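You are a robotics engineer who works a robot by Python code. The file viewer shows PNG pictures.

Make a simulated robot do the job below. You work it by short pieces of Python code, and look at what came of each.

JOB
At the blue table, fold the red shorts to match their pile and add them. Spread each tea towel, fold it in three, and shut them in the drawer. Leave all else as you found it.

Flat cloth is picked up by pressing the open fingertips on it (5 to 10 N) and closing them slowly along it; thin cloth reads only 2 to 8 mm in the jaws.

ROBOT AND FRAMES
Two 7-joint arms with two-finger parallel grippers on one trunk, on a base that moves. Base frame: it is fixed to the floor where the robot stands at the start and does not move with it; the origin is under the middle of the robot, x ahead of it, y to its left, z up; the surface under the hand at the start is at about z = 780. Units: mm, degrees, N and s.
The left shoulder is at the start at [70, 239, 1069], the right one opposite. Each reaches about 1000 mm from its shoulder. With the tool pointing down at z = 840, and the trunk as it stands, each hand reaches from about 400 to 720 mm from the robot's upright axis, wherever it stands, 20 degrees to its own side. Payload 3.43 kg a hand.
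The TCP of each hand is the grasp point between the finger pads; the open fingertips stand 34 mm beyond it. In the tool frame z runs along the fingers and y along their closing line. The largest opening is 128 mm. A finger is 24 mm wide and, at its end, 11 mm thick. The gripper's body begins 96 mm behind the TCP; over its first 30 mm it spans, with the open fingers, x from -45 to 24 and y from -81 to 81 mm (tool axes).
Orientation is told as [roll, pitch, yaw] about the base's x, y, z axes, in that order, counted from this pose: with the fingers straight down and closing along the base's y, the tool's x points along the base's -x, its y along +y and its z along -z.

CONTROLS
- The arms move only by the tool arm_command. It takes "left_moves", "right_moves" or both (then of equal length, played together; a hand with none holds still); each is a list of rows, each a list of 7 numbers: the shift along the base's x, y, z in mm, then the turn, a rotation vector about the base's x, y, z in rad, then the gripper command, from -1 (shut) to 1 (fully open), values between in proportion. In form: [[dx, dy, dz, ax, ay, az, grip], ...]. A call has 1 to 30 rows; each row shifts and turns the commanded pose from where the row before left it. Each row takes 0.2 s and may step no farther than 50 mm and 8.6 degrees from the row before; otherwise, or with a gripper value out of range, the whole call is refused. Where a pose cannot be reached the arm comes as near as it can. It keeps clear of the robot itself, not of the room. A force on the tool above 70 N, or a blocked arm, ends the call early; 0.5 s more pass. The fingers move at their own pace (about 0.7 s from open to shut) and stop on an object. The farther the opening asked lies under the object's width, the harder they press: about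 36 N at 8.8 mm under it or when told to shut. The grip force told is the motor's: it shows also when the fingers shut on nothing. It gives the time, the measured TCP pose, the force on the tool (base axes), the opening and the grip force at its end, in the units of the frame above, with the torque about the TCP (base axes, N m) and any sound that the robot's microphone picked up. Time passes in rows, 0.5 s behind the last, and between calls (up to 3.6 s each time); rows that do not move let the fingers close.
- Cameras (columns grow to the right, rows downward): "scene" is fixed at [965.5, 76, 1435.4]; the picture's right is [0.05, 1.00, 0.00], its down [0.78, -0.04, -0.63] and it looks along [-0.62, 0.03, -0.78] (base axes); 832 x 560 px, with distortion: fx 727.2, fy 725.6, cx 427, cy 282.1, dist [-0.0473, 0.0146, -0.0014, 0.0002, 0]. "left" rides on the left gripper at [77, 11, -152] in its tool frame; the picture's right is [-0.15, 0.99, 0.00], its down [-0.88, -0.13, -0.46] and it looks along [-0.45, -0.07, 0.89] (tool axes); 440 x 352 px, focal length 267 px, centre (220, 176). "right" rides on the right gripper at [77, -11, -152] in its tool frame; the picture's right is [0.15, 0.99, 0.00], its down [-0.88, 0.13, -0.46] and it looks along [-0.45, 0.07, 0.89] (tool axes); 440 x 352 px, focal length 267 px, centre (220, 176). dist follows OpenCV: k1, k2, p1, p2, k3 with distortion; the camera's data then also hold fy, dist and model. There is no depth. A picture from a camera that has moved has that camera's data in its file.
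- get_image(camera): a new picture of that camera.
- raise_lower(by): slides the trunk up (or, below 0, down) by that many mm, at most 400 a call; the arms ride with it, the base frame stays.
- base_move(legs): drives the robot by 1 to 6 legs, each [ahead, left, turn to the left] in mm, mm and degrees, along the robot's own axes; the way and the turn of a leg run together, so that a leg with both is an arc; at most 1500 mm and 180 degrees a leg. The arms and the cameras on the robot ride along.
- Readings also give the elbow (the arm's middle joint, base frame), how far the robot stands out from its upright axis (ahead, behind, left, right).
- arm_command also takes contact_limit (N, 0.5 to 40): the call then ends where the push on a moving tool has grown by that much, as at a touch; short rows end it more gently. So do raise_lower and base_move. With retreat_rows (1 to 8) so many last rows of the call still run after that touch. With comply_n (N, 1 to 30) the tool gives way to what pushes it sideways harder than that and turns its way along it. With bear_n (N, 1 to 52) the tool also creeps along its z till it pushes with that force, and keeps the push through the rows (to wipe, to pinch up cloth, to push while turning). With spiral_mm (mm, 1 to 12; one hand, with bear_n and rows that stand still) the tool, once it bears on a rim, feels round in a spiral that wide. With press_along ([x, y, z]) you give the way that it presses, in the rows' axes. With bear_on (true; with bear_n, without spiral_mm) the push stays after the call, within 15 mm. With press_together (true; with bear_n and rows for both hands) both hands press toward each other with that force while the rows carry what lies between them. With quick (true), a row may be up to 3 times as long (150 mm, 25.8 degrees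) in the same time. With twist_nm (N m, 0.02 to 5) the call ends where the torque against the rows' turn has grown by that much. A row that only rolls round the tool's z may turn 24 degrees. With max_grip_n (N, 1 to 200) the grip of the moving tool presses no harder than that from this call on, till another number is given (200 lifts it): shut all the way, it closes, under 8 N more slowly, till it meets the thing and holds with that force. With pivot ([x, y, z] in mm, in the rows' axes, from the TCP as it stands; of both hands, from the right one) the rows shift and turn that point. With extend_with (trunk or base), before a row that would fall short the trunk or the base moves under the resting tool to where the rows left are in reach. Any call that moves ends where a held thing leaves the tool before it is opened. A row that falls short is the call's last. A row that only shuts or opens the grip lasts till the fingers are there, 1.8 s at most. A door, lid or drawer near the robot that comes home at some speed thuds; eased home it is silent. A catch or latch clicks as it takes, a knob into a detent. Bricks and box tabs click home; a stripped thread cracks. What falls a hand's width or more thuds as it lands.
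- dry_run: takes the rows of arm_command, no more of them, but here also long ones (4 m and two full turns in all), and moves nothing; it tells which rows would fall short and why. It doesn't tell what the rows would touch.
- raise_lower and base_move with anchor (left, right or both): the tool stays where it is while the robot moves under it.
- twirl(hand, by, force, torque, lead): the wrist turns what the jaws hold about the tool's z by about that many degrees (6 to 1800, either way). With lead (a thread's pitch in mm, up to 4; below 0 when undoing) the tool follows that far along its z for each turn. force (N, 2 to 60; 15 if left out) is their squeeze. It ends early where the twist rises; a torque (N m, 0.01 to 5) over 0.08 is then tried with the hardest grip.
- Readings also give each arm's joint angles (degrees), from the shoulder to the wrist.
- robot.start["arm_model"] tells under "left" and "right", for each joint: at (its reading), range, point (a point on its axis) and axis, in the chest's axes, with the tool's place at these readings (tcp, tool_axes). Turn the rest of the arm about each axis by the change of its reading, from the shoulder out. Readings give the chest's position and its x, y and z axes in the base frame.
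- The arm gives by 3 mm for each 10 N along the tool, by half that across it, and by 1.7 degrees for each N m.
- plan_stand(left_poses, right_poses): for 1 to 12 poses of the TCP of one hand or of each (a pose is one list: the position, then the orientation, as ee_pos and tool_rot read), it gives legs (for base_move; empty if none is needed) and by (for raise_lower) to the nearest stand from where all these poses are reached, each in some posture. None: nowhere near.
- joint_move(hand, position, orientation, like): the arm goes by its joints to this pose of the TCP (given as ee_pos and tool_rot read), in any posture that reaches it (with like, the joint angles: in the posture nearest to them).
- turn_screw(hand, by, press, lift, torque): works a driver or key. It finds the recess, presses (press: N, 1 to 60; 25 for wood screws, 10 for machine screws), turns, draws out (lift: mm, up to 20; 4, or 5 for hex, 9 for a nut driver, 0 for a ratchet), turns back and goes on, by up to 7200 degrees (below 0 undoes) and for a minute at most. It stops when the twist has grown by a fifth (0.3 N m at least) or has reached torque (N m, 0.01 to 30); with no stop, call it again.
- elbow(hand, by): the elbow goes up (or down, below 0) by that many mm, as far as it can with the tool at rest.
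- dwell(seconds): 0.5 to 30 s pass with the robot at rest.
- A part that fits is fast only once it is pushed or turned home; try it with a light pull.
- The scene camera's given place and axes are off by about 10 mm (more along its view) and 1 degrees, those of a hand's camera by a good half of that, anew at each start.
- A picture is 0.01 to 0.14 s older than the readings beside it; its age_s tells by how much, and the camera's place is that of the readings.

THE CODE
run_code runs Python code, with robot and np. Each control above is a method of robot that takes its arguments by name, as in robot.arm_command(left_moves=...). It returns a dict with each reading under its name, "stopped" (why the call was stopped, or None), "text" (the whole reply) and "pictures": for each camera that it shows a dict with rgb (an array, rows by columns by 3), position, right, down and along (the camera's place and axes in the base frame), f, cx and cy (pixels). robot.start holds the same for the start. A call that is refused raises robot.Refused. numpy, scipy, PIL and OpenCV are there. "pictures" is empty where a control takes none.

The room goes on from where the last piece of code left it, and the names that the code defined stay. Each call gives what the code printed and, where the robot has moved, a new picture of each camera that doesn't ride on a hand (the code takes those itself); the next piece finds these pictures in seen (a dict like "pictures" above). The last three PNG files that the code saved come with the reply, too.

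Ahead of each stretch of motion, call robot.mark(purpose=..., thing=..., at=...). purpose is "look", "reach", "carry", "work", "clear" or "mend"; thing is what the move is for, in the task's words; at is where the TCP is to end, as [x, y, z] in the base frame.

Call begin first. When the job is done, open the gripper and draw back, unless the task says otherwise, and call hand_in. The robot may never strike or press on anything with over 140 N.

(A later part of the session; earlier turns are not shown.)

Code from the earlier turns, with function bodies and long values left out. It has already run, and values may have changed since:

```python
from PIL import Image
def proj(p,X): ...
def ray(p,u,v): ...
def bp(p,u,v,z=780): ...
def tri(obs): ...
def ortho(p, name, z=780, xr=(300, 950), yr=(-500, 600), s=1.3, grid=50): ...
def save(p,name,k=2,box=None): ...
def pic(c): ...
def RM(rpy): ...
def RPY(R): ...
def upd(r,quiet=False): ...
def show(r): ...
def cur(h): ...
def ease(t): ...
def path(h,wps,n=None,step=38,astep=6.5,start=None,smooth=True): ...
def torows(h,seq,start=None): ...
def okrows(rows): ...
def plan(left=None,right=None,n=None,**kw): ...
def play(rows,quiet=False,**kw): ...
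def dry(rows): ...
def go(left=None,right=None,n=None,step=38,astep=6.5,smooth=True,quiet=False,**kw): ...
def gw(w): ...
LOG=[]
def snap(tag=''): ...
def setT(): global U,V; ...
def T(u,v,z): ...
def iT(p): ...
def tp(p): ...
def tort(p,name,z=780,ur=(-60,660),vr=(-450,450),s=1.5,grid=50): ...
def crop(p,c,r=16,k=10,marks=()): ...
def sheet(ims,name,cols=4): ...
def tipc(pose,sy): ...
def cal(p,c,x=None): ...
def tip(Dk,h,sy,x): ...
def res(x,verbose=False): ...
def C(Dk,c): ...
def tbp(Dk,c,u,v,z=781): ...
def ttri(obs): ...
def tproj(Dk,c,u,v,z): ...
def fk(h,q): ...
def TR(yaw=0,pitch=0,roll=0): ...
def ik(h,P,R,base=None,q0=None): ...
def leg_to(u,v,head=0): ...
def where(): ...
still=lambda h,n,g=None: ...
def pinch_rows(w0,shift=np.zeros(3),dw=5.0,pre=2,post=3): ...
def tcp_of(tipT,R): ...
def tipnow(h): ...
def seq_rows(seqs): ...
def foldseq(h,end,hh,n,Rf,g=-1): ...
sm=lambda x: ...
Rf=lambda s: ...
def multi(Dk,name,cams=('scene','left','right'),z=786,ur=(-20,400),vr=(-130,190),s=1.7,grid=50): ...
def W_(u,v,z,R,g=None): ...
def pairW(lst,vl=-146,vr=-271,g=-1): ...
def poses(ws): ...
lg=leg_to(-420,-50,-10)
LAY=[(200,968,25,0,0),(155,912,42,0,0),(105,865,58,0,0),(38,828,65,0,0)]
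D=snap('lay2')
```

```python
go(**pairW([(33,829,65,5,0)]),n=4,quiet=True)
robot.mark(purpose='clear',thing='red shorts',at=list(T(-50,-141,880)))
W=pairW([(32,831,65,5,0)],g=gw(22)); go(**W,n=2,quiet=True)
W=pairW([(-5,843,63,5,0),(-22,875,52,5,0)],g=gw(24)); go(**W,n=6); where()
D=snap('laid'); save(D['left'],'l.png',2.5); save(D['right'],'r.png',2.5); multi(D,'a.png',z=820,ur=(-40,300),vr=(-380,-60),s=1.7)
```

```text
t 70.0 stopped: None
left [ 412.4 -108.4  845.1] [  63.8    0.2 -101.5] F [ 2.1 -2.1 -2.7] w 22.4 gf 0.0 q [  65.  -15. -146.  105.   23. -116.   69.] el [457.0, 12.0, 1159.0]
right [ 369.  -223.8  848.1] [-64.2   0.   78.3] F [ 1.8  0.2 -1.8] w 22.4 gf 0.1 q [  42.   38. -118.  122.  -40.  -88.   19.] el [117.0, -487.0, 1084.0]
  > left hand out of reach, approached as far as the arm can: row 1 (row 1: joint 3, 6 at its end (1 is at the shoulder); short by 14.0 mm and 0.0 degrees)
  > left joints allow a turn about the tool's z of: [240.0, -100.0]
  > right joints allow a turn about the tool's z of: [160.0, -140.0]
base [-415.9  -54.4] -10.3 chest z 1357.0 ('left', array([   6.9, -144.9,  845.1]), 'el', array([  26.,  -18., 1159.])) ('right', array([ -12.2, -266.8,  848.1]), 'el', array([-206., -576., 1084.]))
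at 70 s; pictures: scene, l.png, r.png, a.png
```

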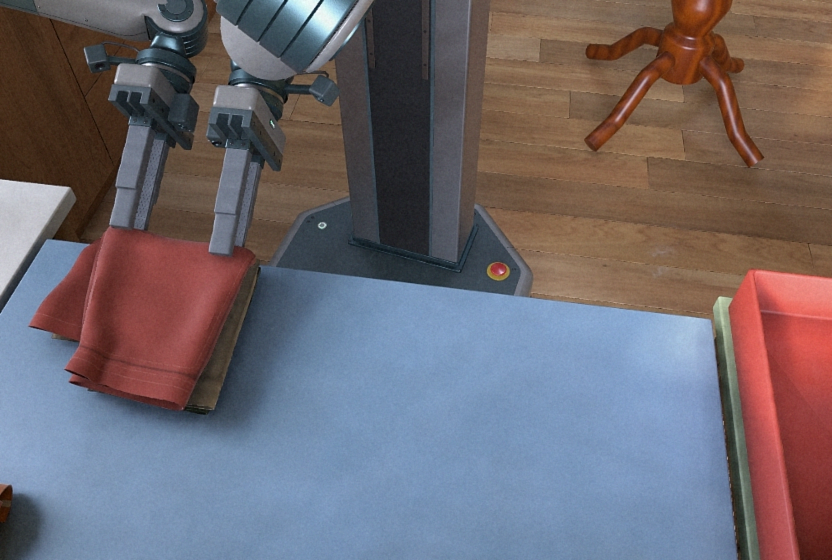

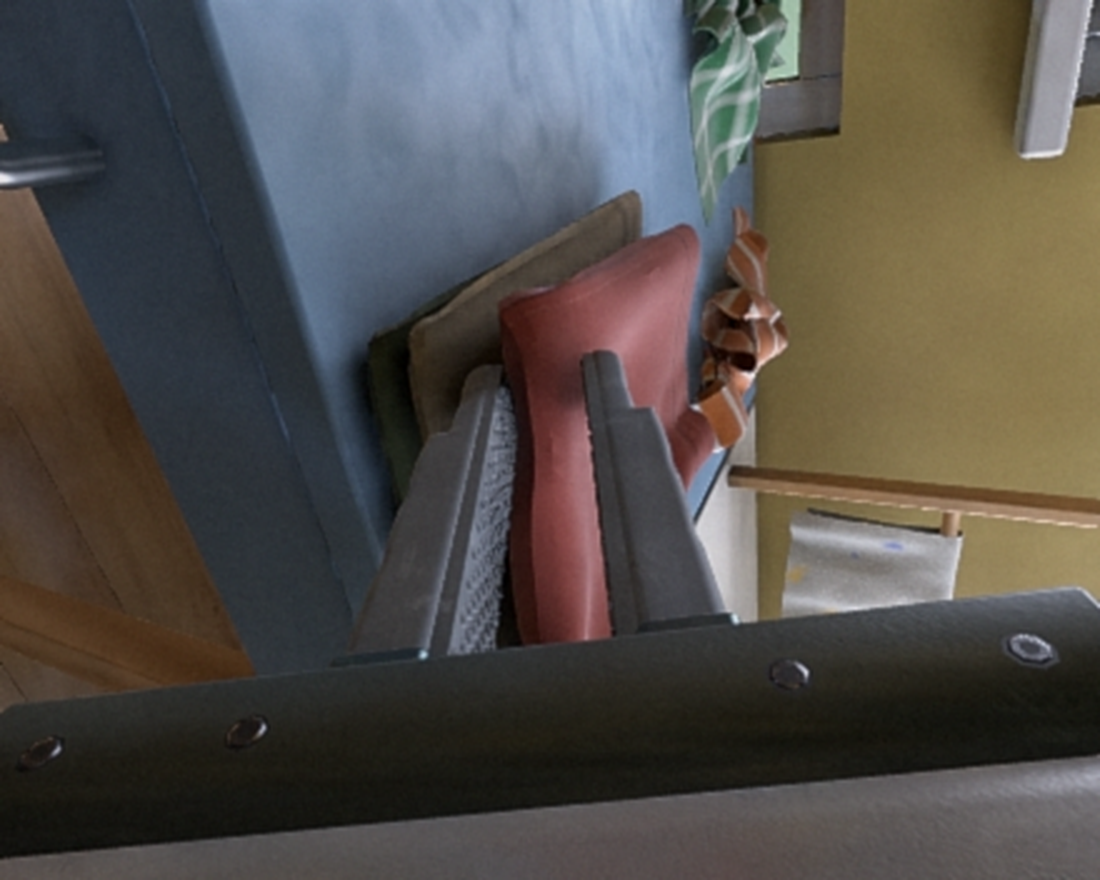

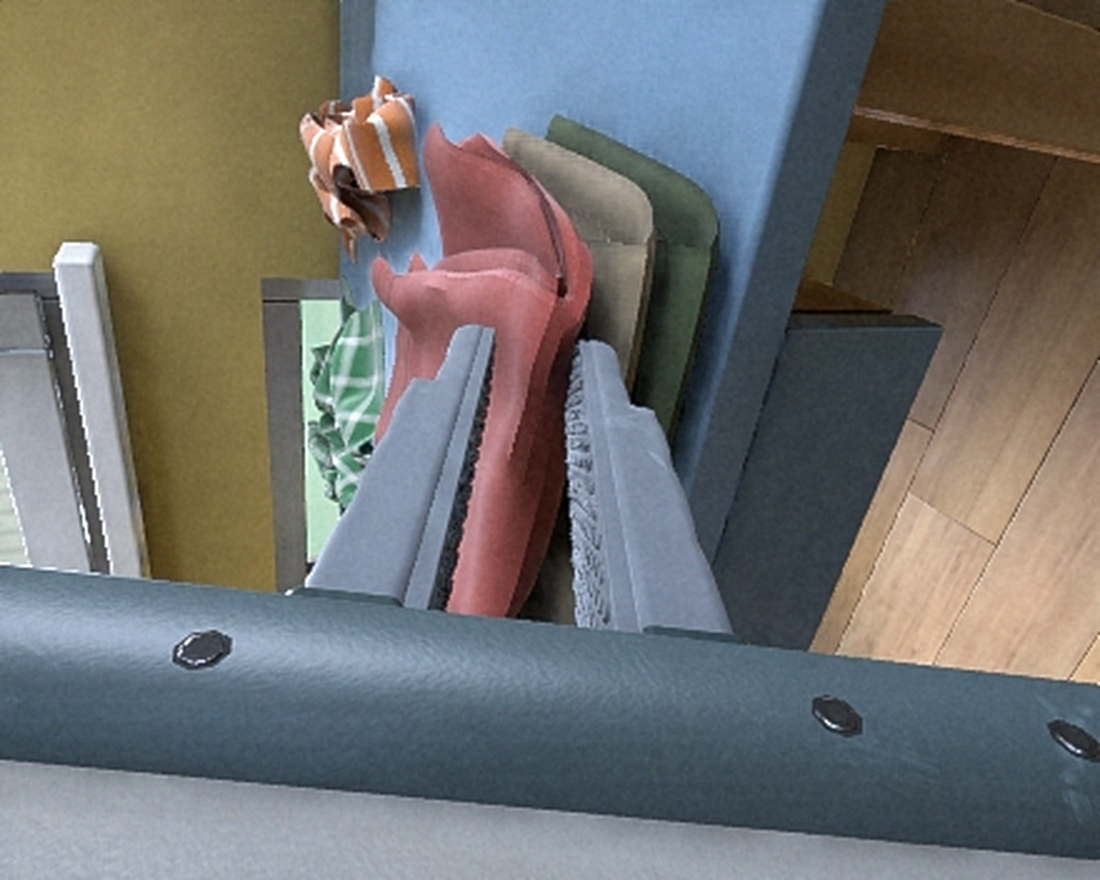

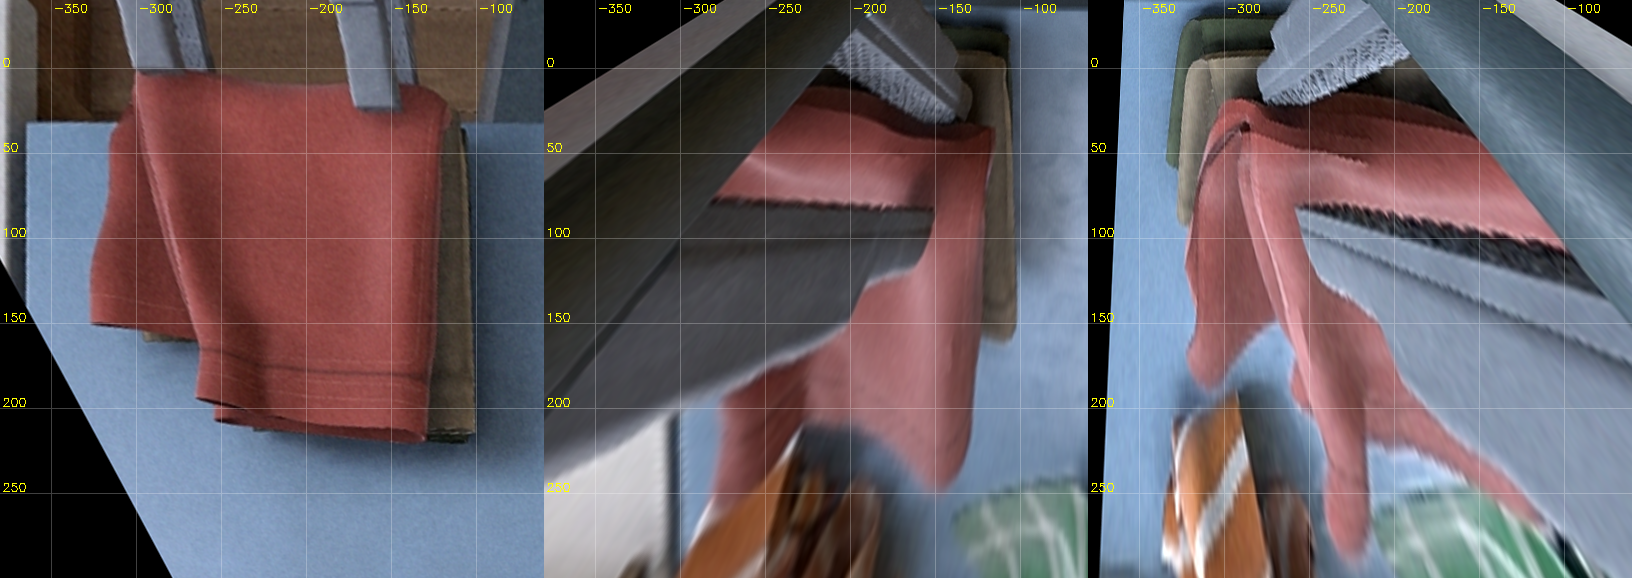

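```python
rows=plan(left=[W_(8,-144,834,TR(-90,52),gw(24)),W_(-6,-142,850,TR(-88,44),gw(24)),W_(0,-135,900,TR(-80,30),gw(26))],
          right=[W_(-2,-267,836,TR(90,56),gw(24)),W_(-10,-269,852,TR(88,47),gw(24)),W_(0,-275,900,TR(80,30),gw(26))],n=8)
r=dry(rows)
if 'every row' in r['text']:
    play(rows); where()
    D=snap('laid2'); save(D['left'],'l.png',2.5); save(D['right'],'r.png',2.5); multi(D,'a.png',z=820,ur=(-40,300),vr=(-380,-60),s=1.7)
```

```text
8 rows: every row is in reach
t 72.2 stopped: None
left [390.9 -93.2 929.6] [ 30.   -5.4 -93.1] F [ 0.7 -0.5 -1.5] w 25.4 gf 0.1 q [  72.    4. -117.  127.   39. -103.   60.] el [547.0, 115.0, 1212.0]
right [ 362.7 -230.4  929.7] [-29.7  -5.   69.5] F [ 0.9  0.3 -0.3] w 25.4 gf 0.1 q [  58.   42. -103.  140.   19.  -89.   13.] el [161.0, -529.0, 1171.0]
  > left joints allow a turn about the tool's z of: [140.0, -130.0]
  > right joints allow a turn about the tool's z of: [260.0, -220.0]
base [-415.9  -54.4] -10.3 chest z 1356.2 ('left', array([ -17.3, -134.4,  929.6]), 'el', array([  93.,  101., 1212.])) ('right', array([ -17.1, -274.5,  929.7]), 'el', array([-154., -608., 1171.]))
at 72 s; pictures: scene, l.png, r.png, a.png
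```

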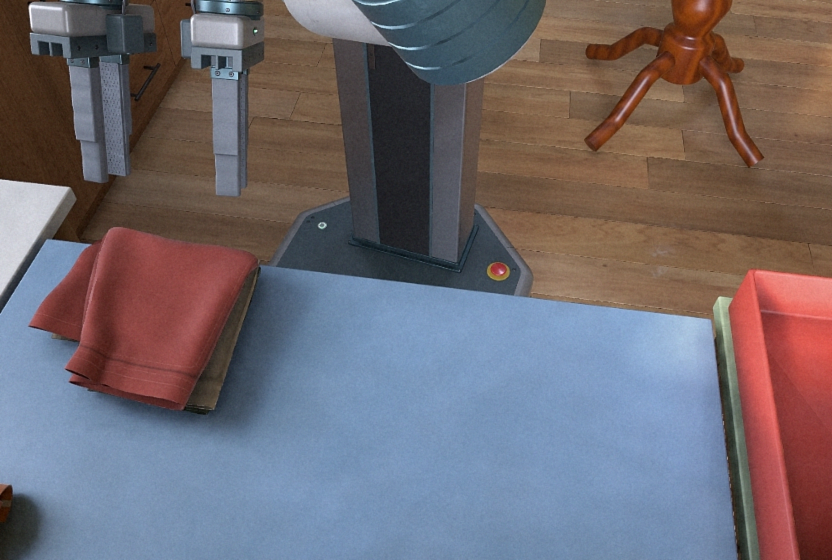

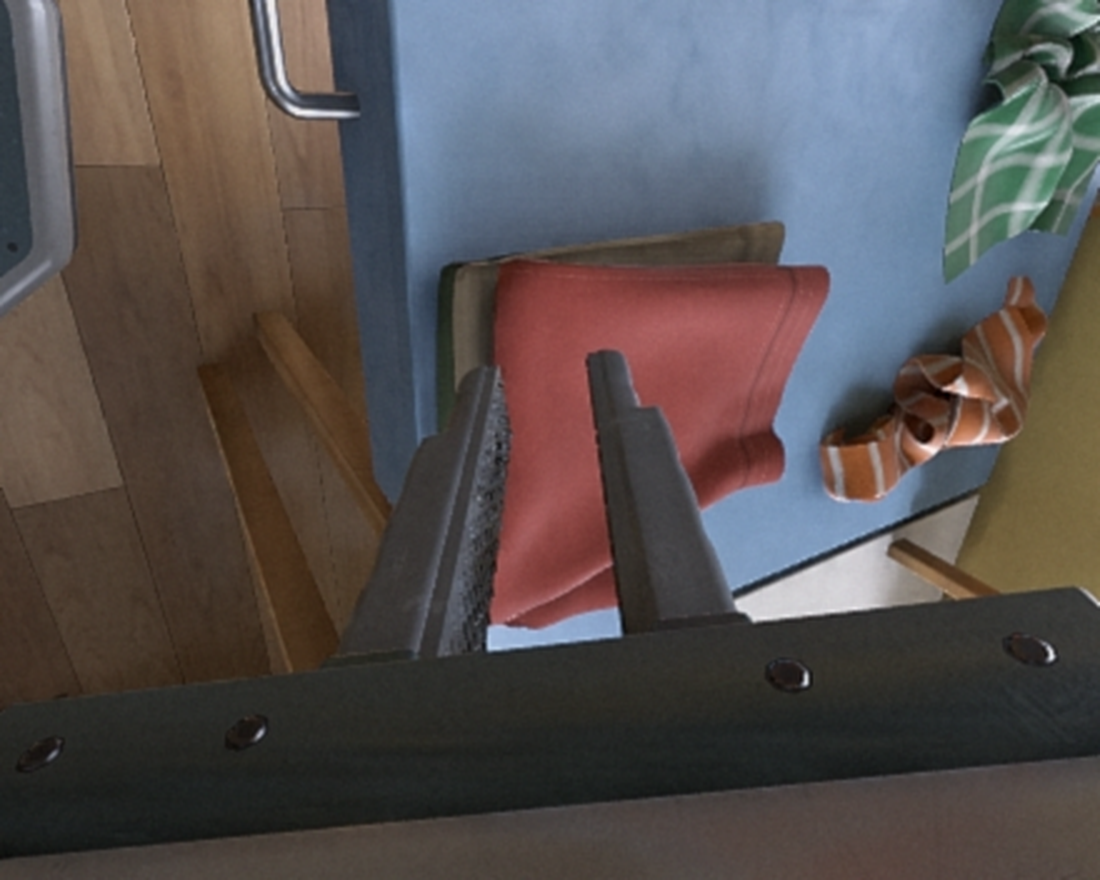

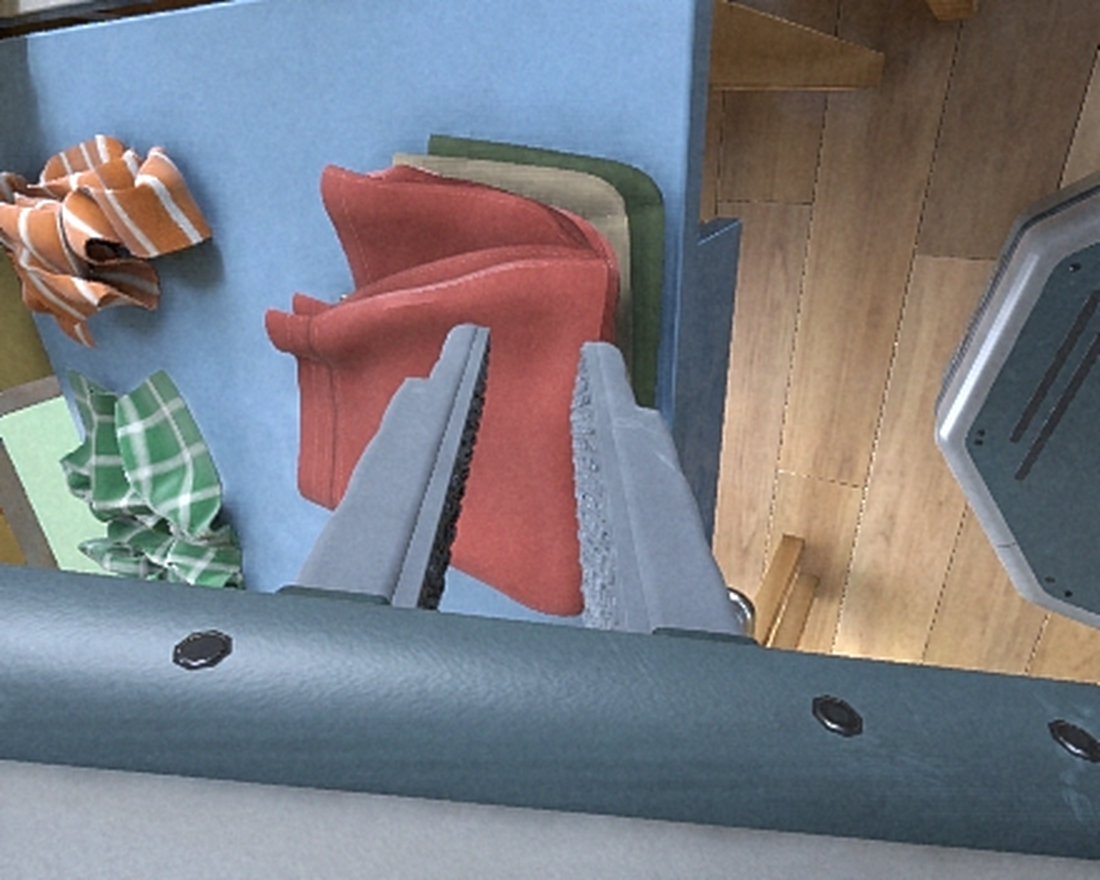

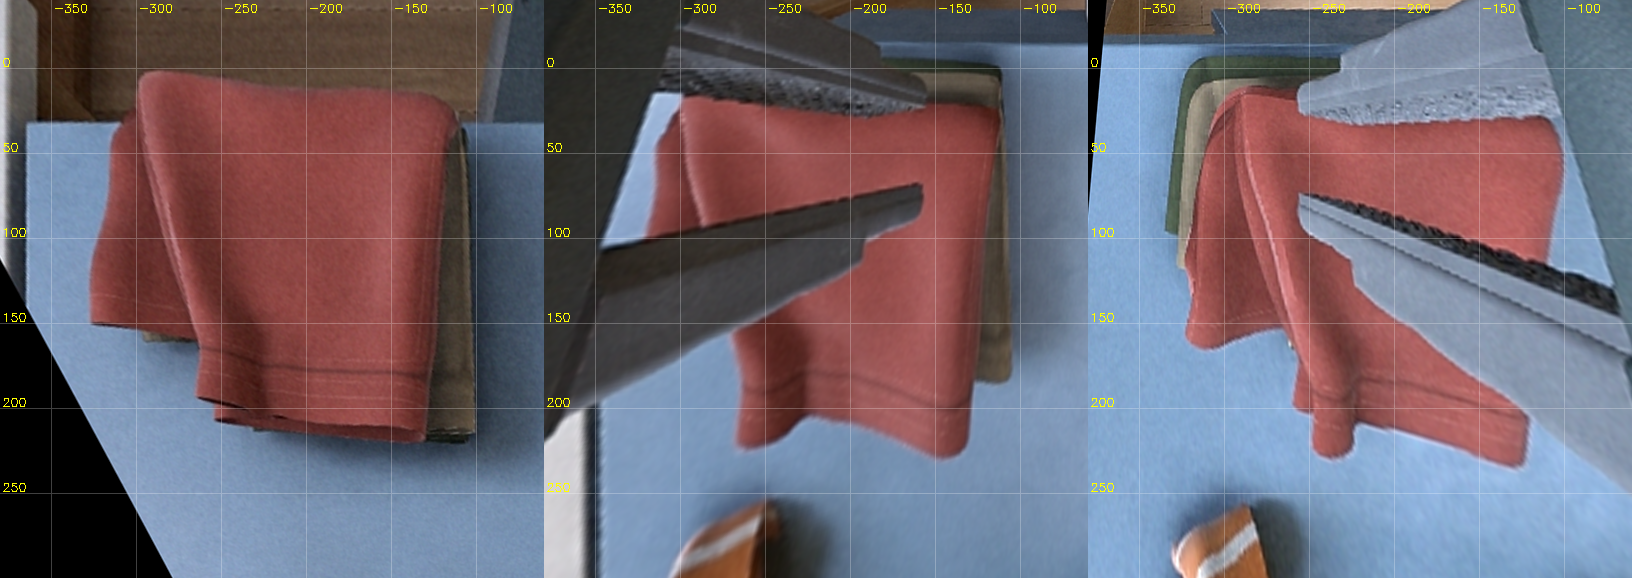

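```python
L={d.get('tag','P0'):d for d in LOG}; print(list(L))
def t25(*obs): return ttri([(L[t] if isinstance(t,str) else t,c,u/2.5-0.3,v/2.5-0.3) for t,c,u,v in obs])
print('green NR',t25(('overpile','left',777,237),('overpile','right',317,341),('look1','right',345,378),('lift2','left',1021,552)))
print('green NL',t25(('after drive','right',622,282),('hover1','right',161,435),('lift2','left',965,87),('look1','right',691,391)))
print('green FR',t25(('overpile','left',989,156),('overpile','right',130,328),('look1','right',385,507)))
print('green FL',t25(('after drive','right',619,481),('look1','right',633,545)))
print('yellow NR',t25(('after drive','right',637,296),('hover1','right',196,467),('look1','right',700,405),('after drive','left',93,414)))
print('yellow NL',t25(('after drive','right',1010,296),('hover1','right',890,577),('look1','right',991,452),('look1','left',510,491)))
a=tort(C(L['overpile'],'left'),None,z=795,ur=(280,640),vr=(-400,-130),s=2.6);b=tort(C(L['overpile'],'right'),None,z=795,ur=(280,640),vr=(-400,-130),s=2.6)
Image.fromarray(np.hstack([a,b])).save('a.png')
save(L['overpile']['right'],'b.png',7,(20,20,200,250)); save(L['after drive']['right'],'c.png',5.5,(115,100,410,220))
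```

```text
['P0', 'look1', 'after drive', 'hover1', 'pinch1', 'fold1', 'rel1', 'prebrush', 'prebrush2', 'brush1', 'brush2', 'hover2', 'pinch2', 'lift2', 'overpile', 'overpile2', 'lay1', 'lay2', 'laid', 'laid2']
green NR (array([ 419.4, -167.8,  781.6]), [array([-0.6,  0. ]), array([ 0.4, -0.1]), array([-0. ,  0.3]), array([0.8, 0. ])])
green NL (array([389.7, 114.6, 777.6]), [array([-0.2,  0.1]), array([-0.3,  0.4]), array([-0.6, -0.5]), array([-0.1,  0. ])])
green FR (array([ 578.3, -143. ,  784. ]), [array([-0.4, -0.7]), array([-0.4, -0. ]), array([-0.5, -0. ])])
green FL (array([596.6, 111.3, 782.2]), [array([-0. ,  0.1]), array([ 0., -0.])])
yellow NR (array([401. , 125.6, 779.9]), [array([-0.1,  0.4]), array([-1.4,  1.5]), array([ 0.1, -0.1]), array([ 0.2, -1. ])])
yellow NL (array([413.6, 387.8, 779.2]), [array([ 0.7, -0.1]), array([-1.4,  0.8]), array([0.2, 0.1]), array([-0.1, -0.4])])
at 72 s; pictures: a.png, b.png, c.png
```

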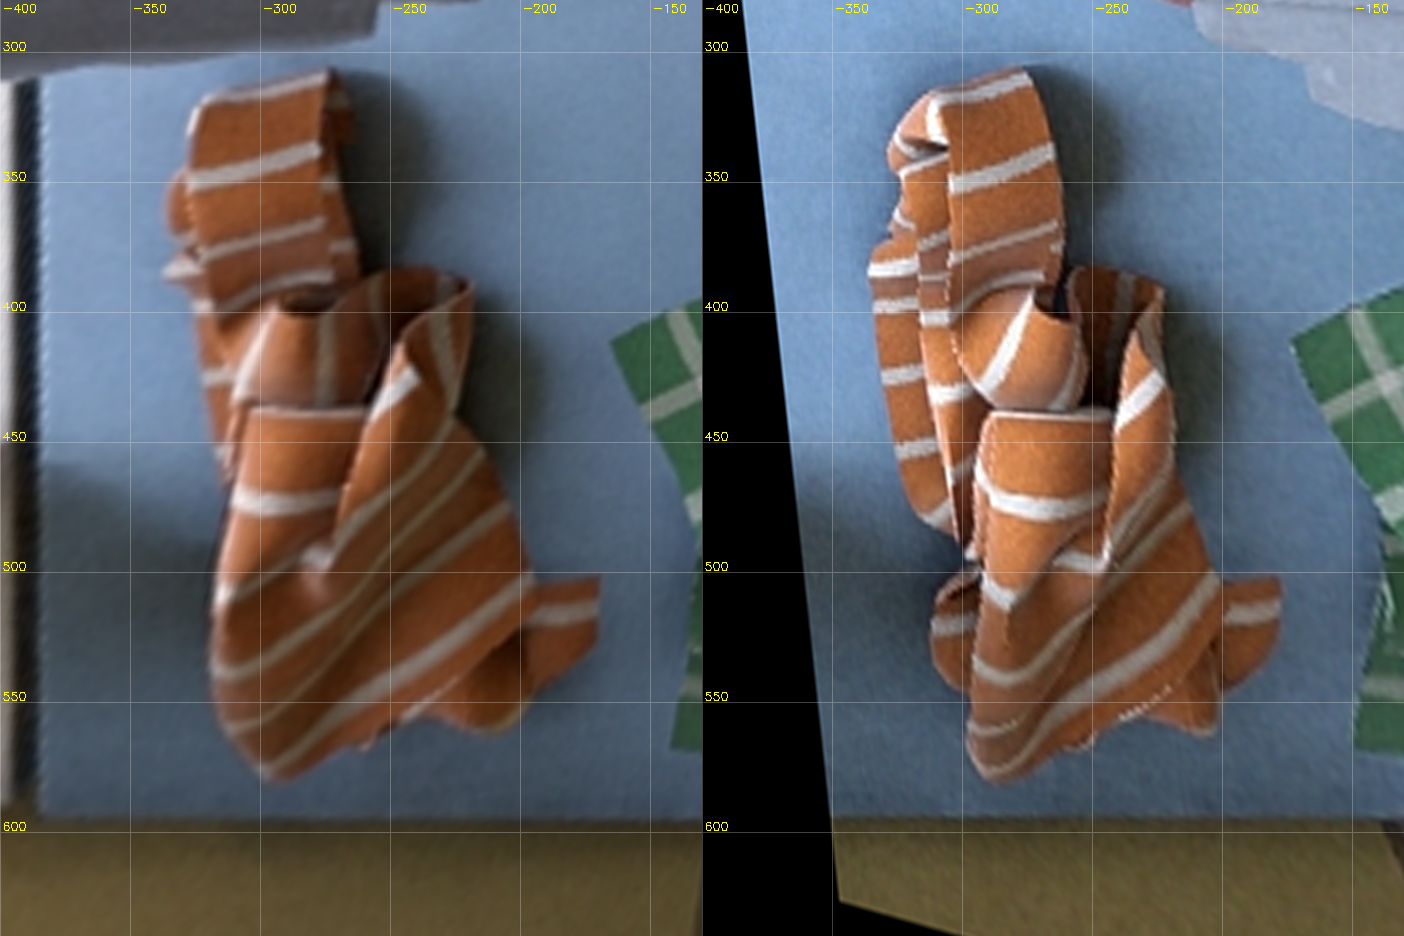

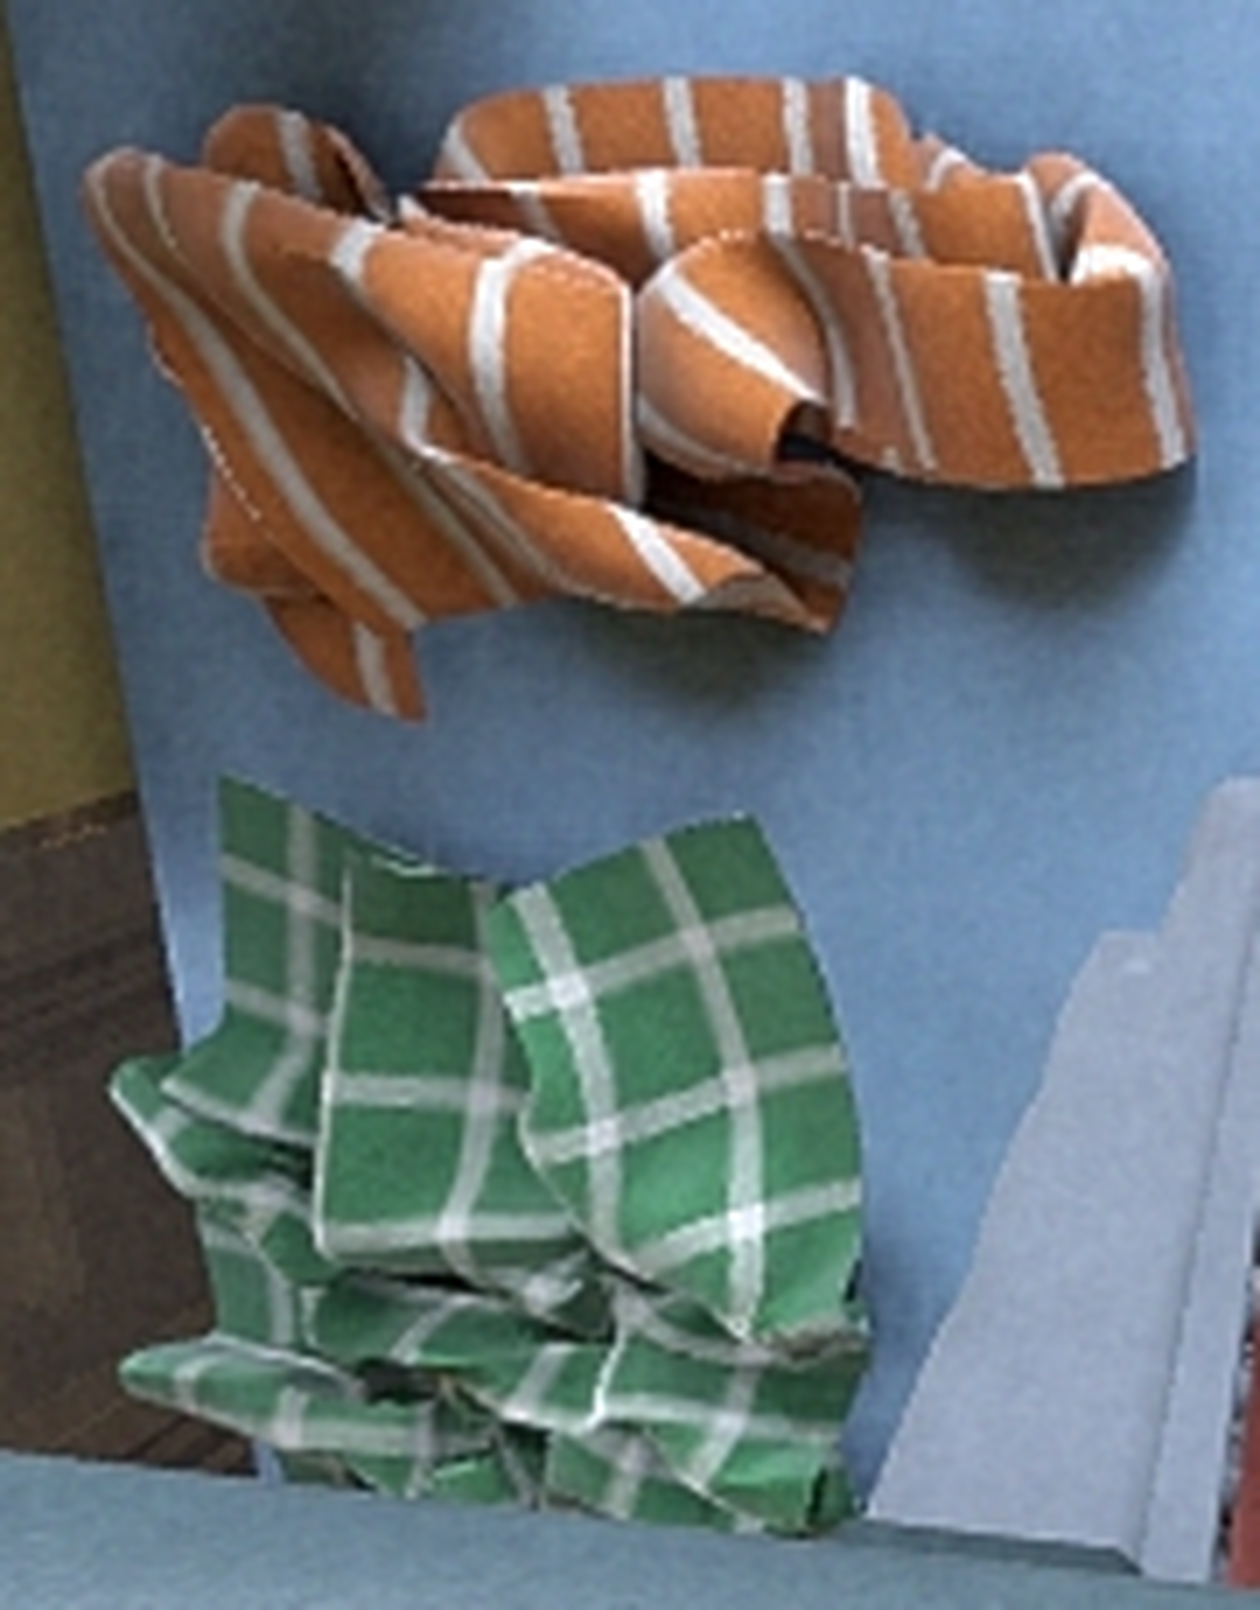

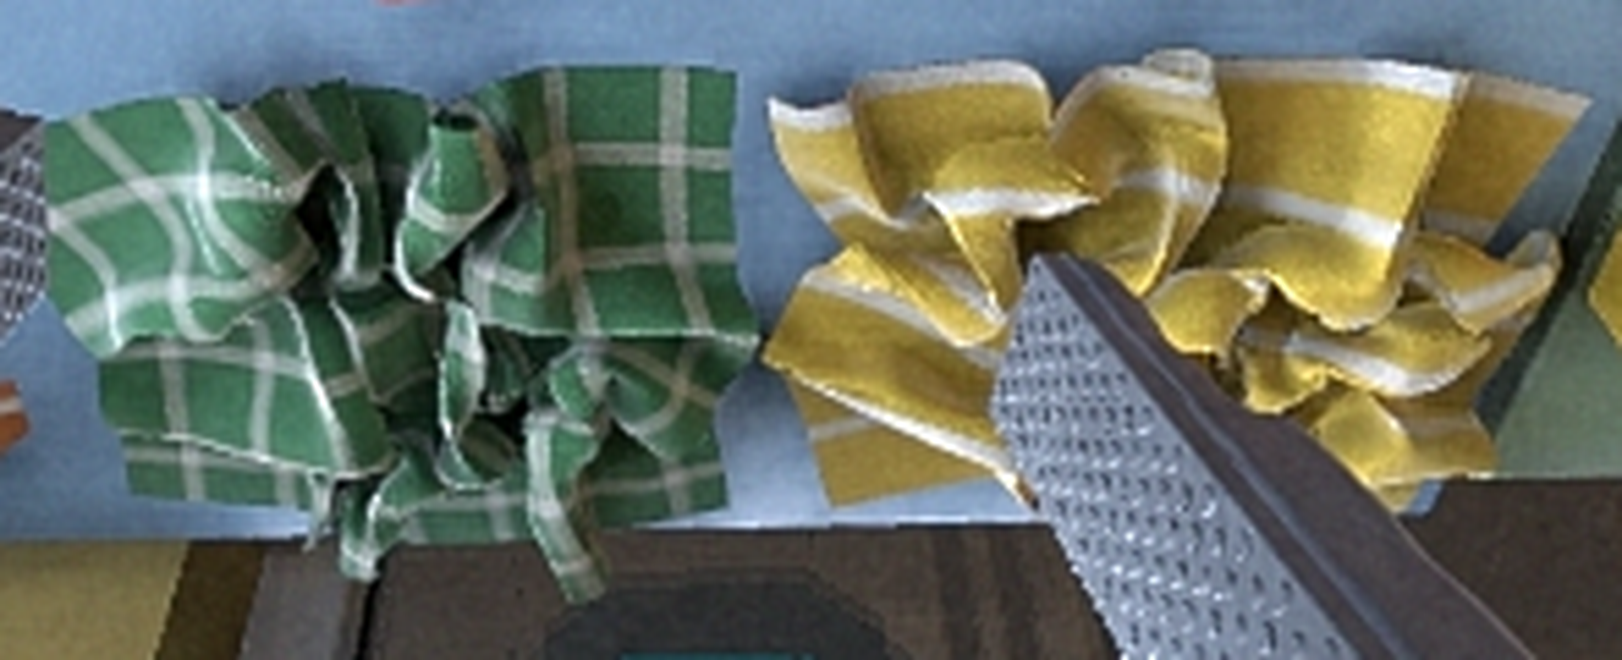

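```python
robot.mark(purpose='reach',thing='green tea towel',at=list(T(401,89,816)))
lg=leg_to(-320,145,0); print(lg)
upd(robot.base_move(legs=[lg]),quiet=True); where()
rows=plan(left=[W_(300,120,940,TR(-30,10),gw(28)),W_(396,89,935,TR(0),gw(28))],right=[W_(310,-110,940,TR(45,10),gw(28)),W_(414,-141,935,TR(27),gw(28))])
r=dry(rows)
if 'every row' in r['text']:
    play(rows,quiet=True); where()
    Dg0=snap('g_hi')
    upd(robot.raise_lower(by=-100)); where()
    D=snap('g_hover'); save(D['left'],'l.png',2.5); save(D['right'],'r.png',2.5)
```

```text
[77.7100455654452, 207.4776478285474, 10.3]
base [-323.8  149.6] 0.3 chest z 1356.2 ('left', array([ 85.5, 138.5, 929.8]), 'el', array([ 152.,  391., 1212.])) ('right', array([111.1,   1.4, 929.6]), 'el', array([  37., -351., 1171.]))
12 rows: every row is in reach
base [-323.8  149.6] 0.3 chest z 1355.3 ('left', array([396.7,  89.4, 968.8]), 'el', array([ 159.,  335., 1247.])) ('right', array([ 413.9, -140.3,  968.9]), 'el', array([ 111., -296., 1248.]))
t 79.6 stopped: None
left [841.8  41.9 868.9] [  0.1  -0.2 -11.6] F [ 0.2 -0.2 -0.2] w 28.3 gf 0.0 q [ 75.  -3. -85.  49.  74. -84.  52.] el [659.0, 330.0, 1150.0]
right [ 812.6 -186.8  869.3] [ 0.2  0.1 15.4] F [0.4 0.9 0.4] w 28.3 gf 0.1 q [ 73.  33. -81.  66.  77. -84.   6.] el [485.0, -277.0, 1152.0]
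base [-323.8  149.6] 0.3 chest z 1257.2 ('left', array([396.9,  89.3, 868.9]), 'el', array([ 159.,  334., 1150.])) ('right', array([ 414.6, -140.6,  869.3]), 'el', array([ 112., -295., 1152.]))
at 80 s; pictures: scene, l.png, r.png
```

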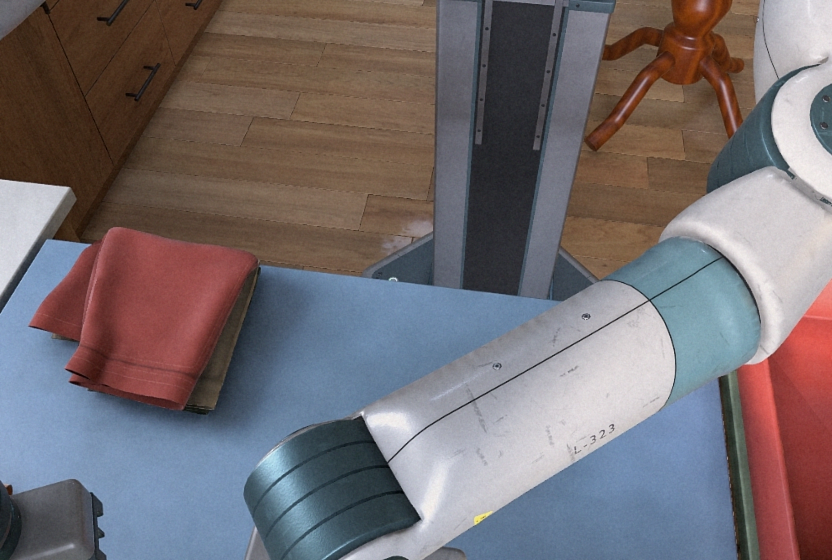

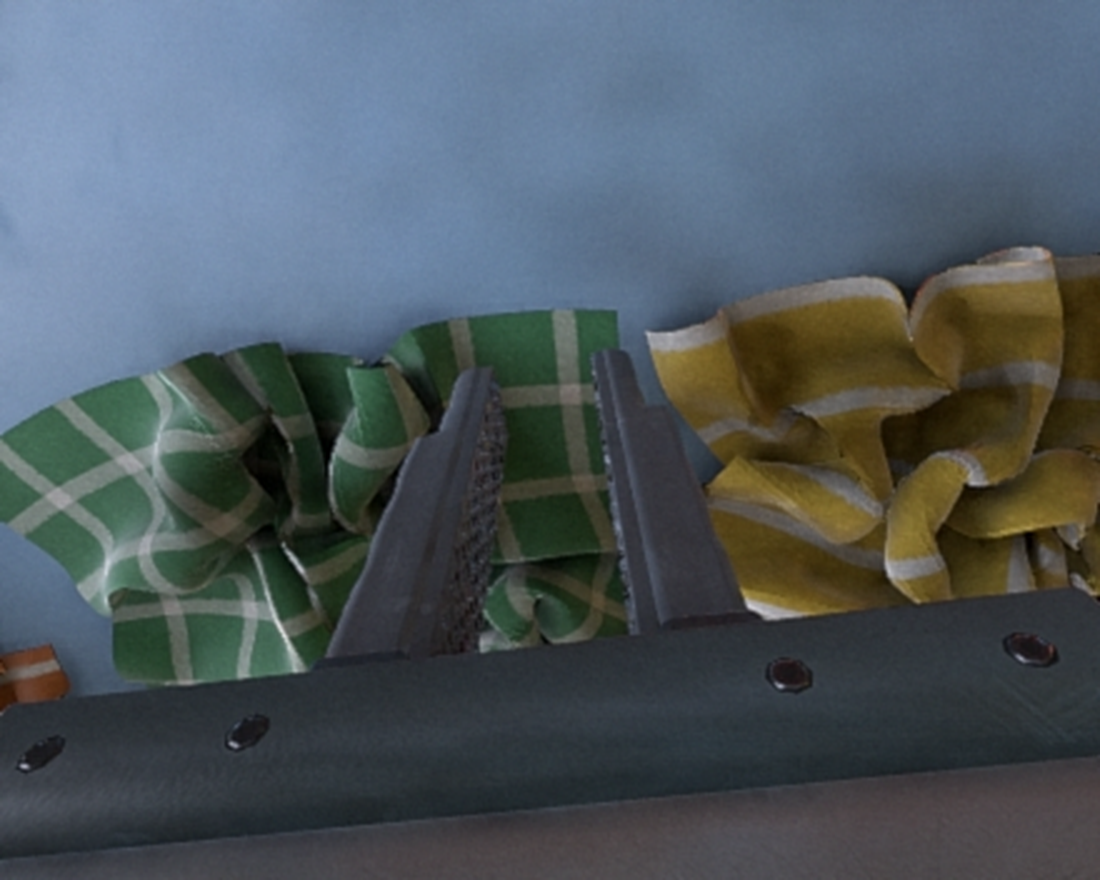

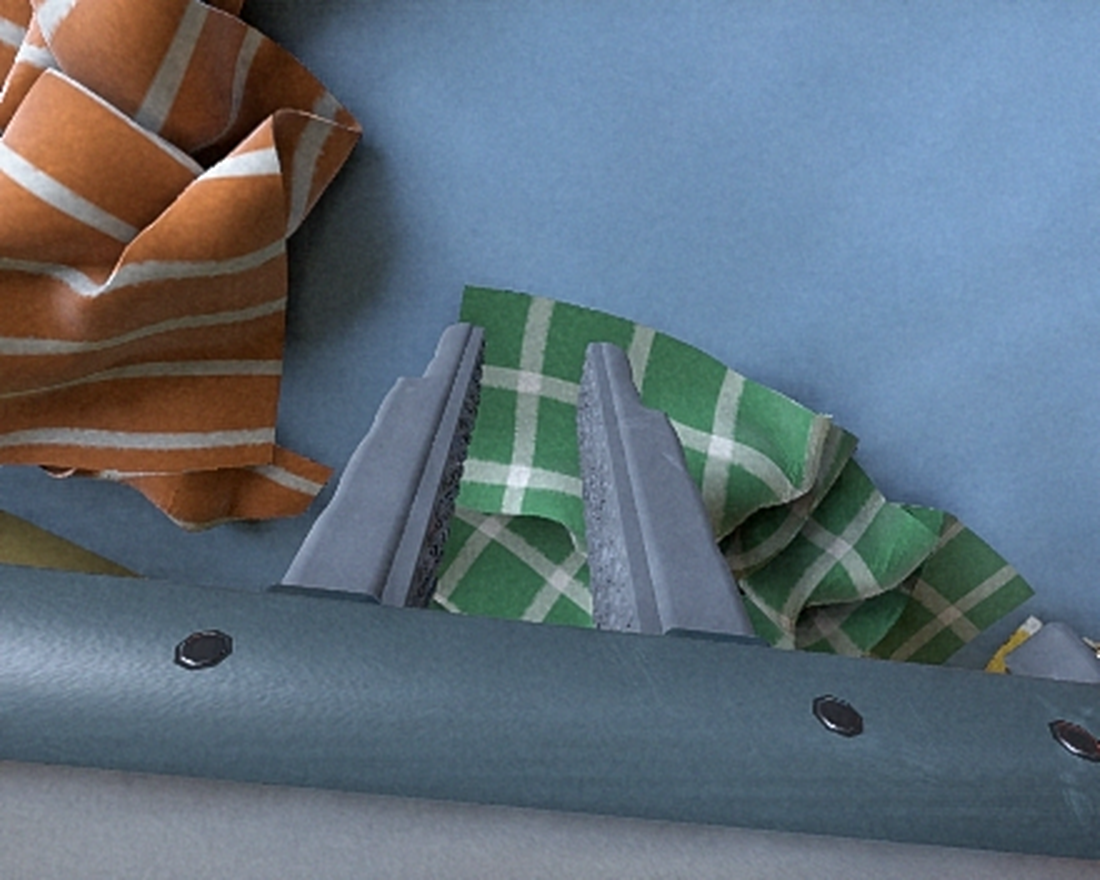

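```python
def b25(Dk,c,u,v,z=781): return tbp(Dk,c,u/2.5-.3,v/2.5-.3,z)
def corner_grasp(c,pe,ps,g,over=12,depth=13):
    """c corner, pe a point along the closing edge, ps a point along the other edge (table uv)"""
    c,pe,ps=[np.array(x[:2],float) for x in(c,pe,ps)]
    e1=(pe-c)/np.linalg.norm(pe-c); n=np.array([e1[1],-e1[0]]); n*=np.sign(n@(ps-c))
    e2=(ps-c)/np.linalg.norm(ps-c); skew=(e2@e1)/(e2@n)
    ctr=c+e1*(over+g/2+skew*depth)+n*depth
    yaw=np.degrees(np.arctan2(-e1[0],e1[1])); yaw=(yaw+90)%180-90
    return np.round(ctr,1),round(yaw,1),e1
print(b25(D,'left',616,310),b25(D,'left',470,318),b25(D,'right',465,285),b25(D,'right',600,310,784),b25(D,'right',460,330))
gl=corner_grasp(b25(D,'left',616,310),b25(D,'left',470,318),b25(D,'left',619,349),28); gr=corner_grasp(b25(D,'right',465,285),b25(D,'right',600,310,784),b25(D,'right',460,325),28)
print(gl,gr)
save(Dg0['left'],'l.png',2.5); save(Dg0['right'],'r.png',2.5)
```

```text
[389.5 116.  781. ] [384.5  61.9 781. ] [ 418.4 -168.2  781. ] [ 397.4 -124.1  784. ] [ 433.5 -160.9  781. ]
(array([400.1,  89.8]), np.float64(-5.3), array([-0.09202923, -0.99575631])) (array([ 419. , -139.2]), np.float64(25.5), array([-0.42993358,  0.90286052]))
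at 80 s; pictures: l.png, r.png
```

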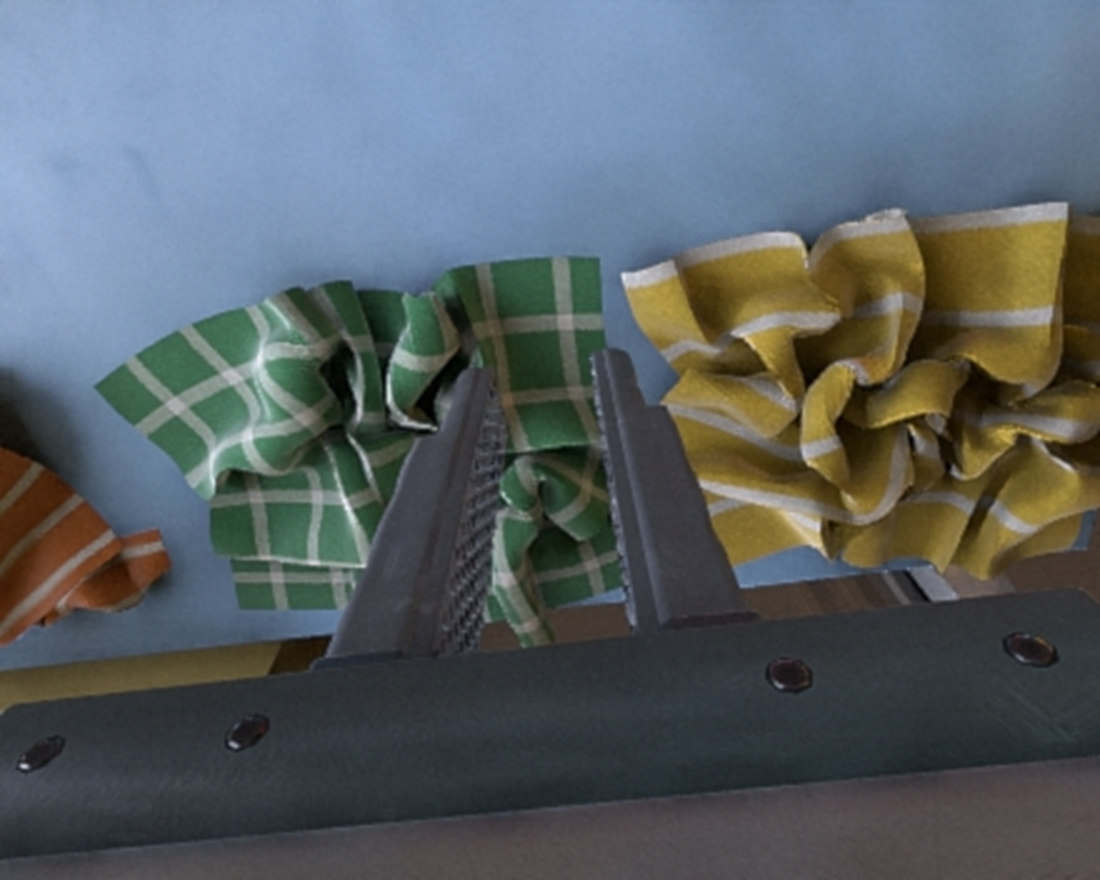

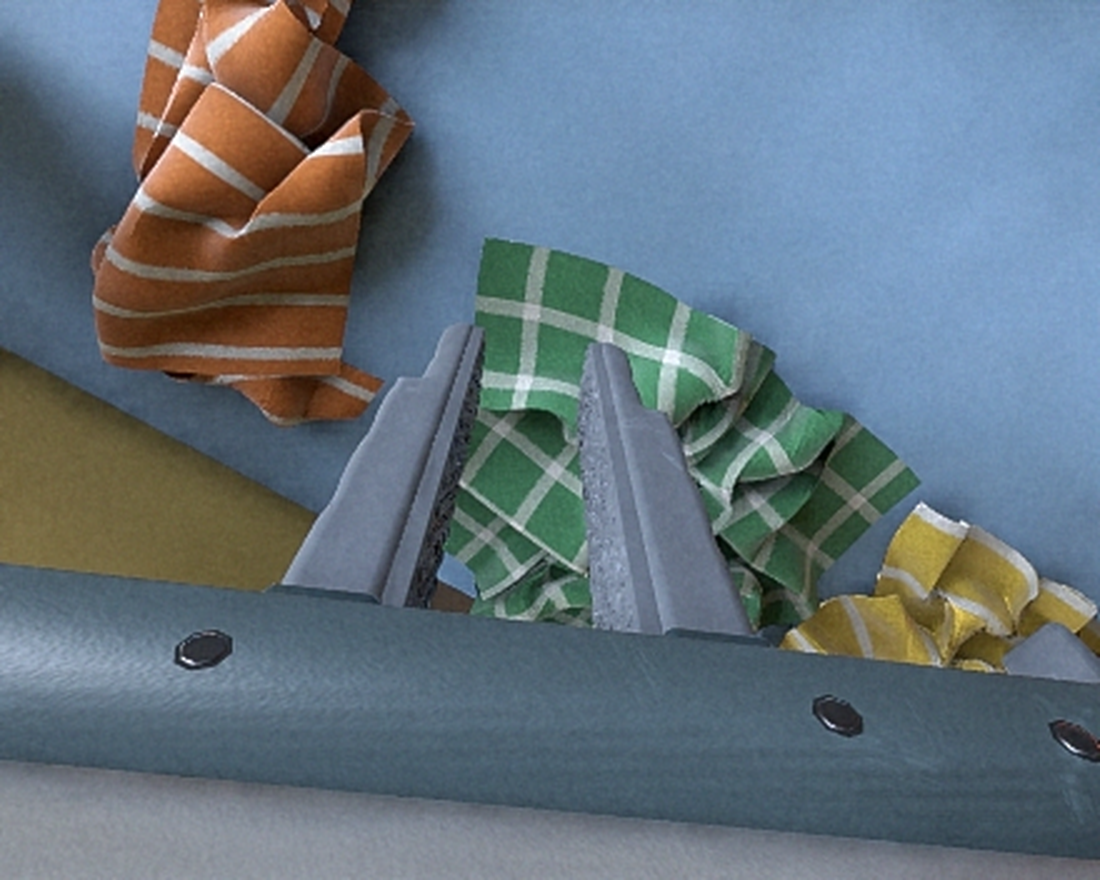

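```python
def v3(e): return e[0]*U+e[1]*V
rows=plan(left=[W_(400.3,92.8,800,TR(-5),gw(26)),W_(400.3,92.8,783.5,TR(-5))],right=[W_(420.3,-142,800,TR(25.5),gw(26)),W_(420.3,-142,784.5,TR(25.5))],n=5)
play(rows,quiet=True)
robot.mark(purpose='work',thing='green tea towel',at=list(T(400,83,815)))
r=play({'left':pinch_rows(26,10*v3(gl[2]),dw=4.3,pre=5,post=3),'right':pinch_rows(26,10*v3(gr[2]),dw=4.3,pre=5,post=3)},bear_n=7); where()
D=snap('g_pinch'); save(D['left'],'l.png',2.5); save(D['right'],'r.png',2.5)
```

```text
t 83.9 stopped: None
left [843.5  35.3 815.7] [  0.2   0.  -16.6] F [0.5 2.1 6.4] w 0.0 gf 28.7 q [ 71.  -8. -85.  38.  72. -80.  42.] el [639.0, 300.1, 1124.0]
right [ 815.6 -179.3  816.1] [-0.1 -0.1 13.7] F [ 0.8 -0.2  6.7] w 0.0 gf 28.4 q [ 69.  30. -81.  61.  74. -80.   6.] el [490.0, -258.0, 1123.0]
  > left joints allow a turn about the tool's z of: [210.0, -130.0]
  > right joints allow a turn about the tool's z of: [170.0, -170.0]
base [-323.8  149.6] 0.3 chest z 1257.2 ('left', array([399.9,  83.2, 815.7]), 'el', array([ 146.,  301., 1124.])) ('right', array([ 416.1, -132.6,  816.1]), 'el', array([ 113., -276., 1123.]))
at 84 s; pictures: scene, l.png, r.png
```

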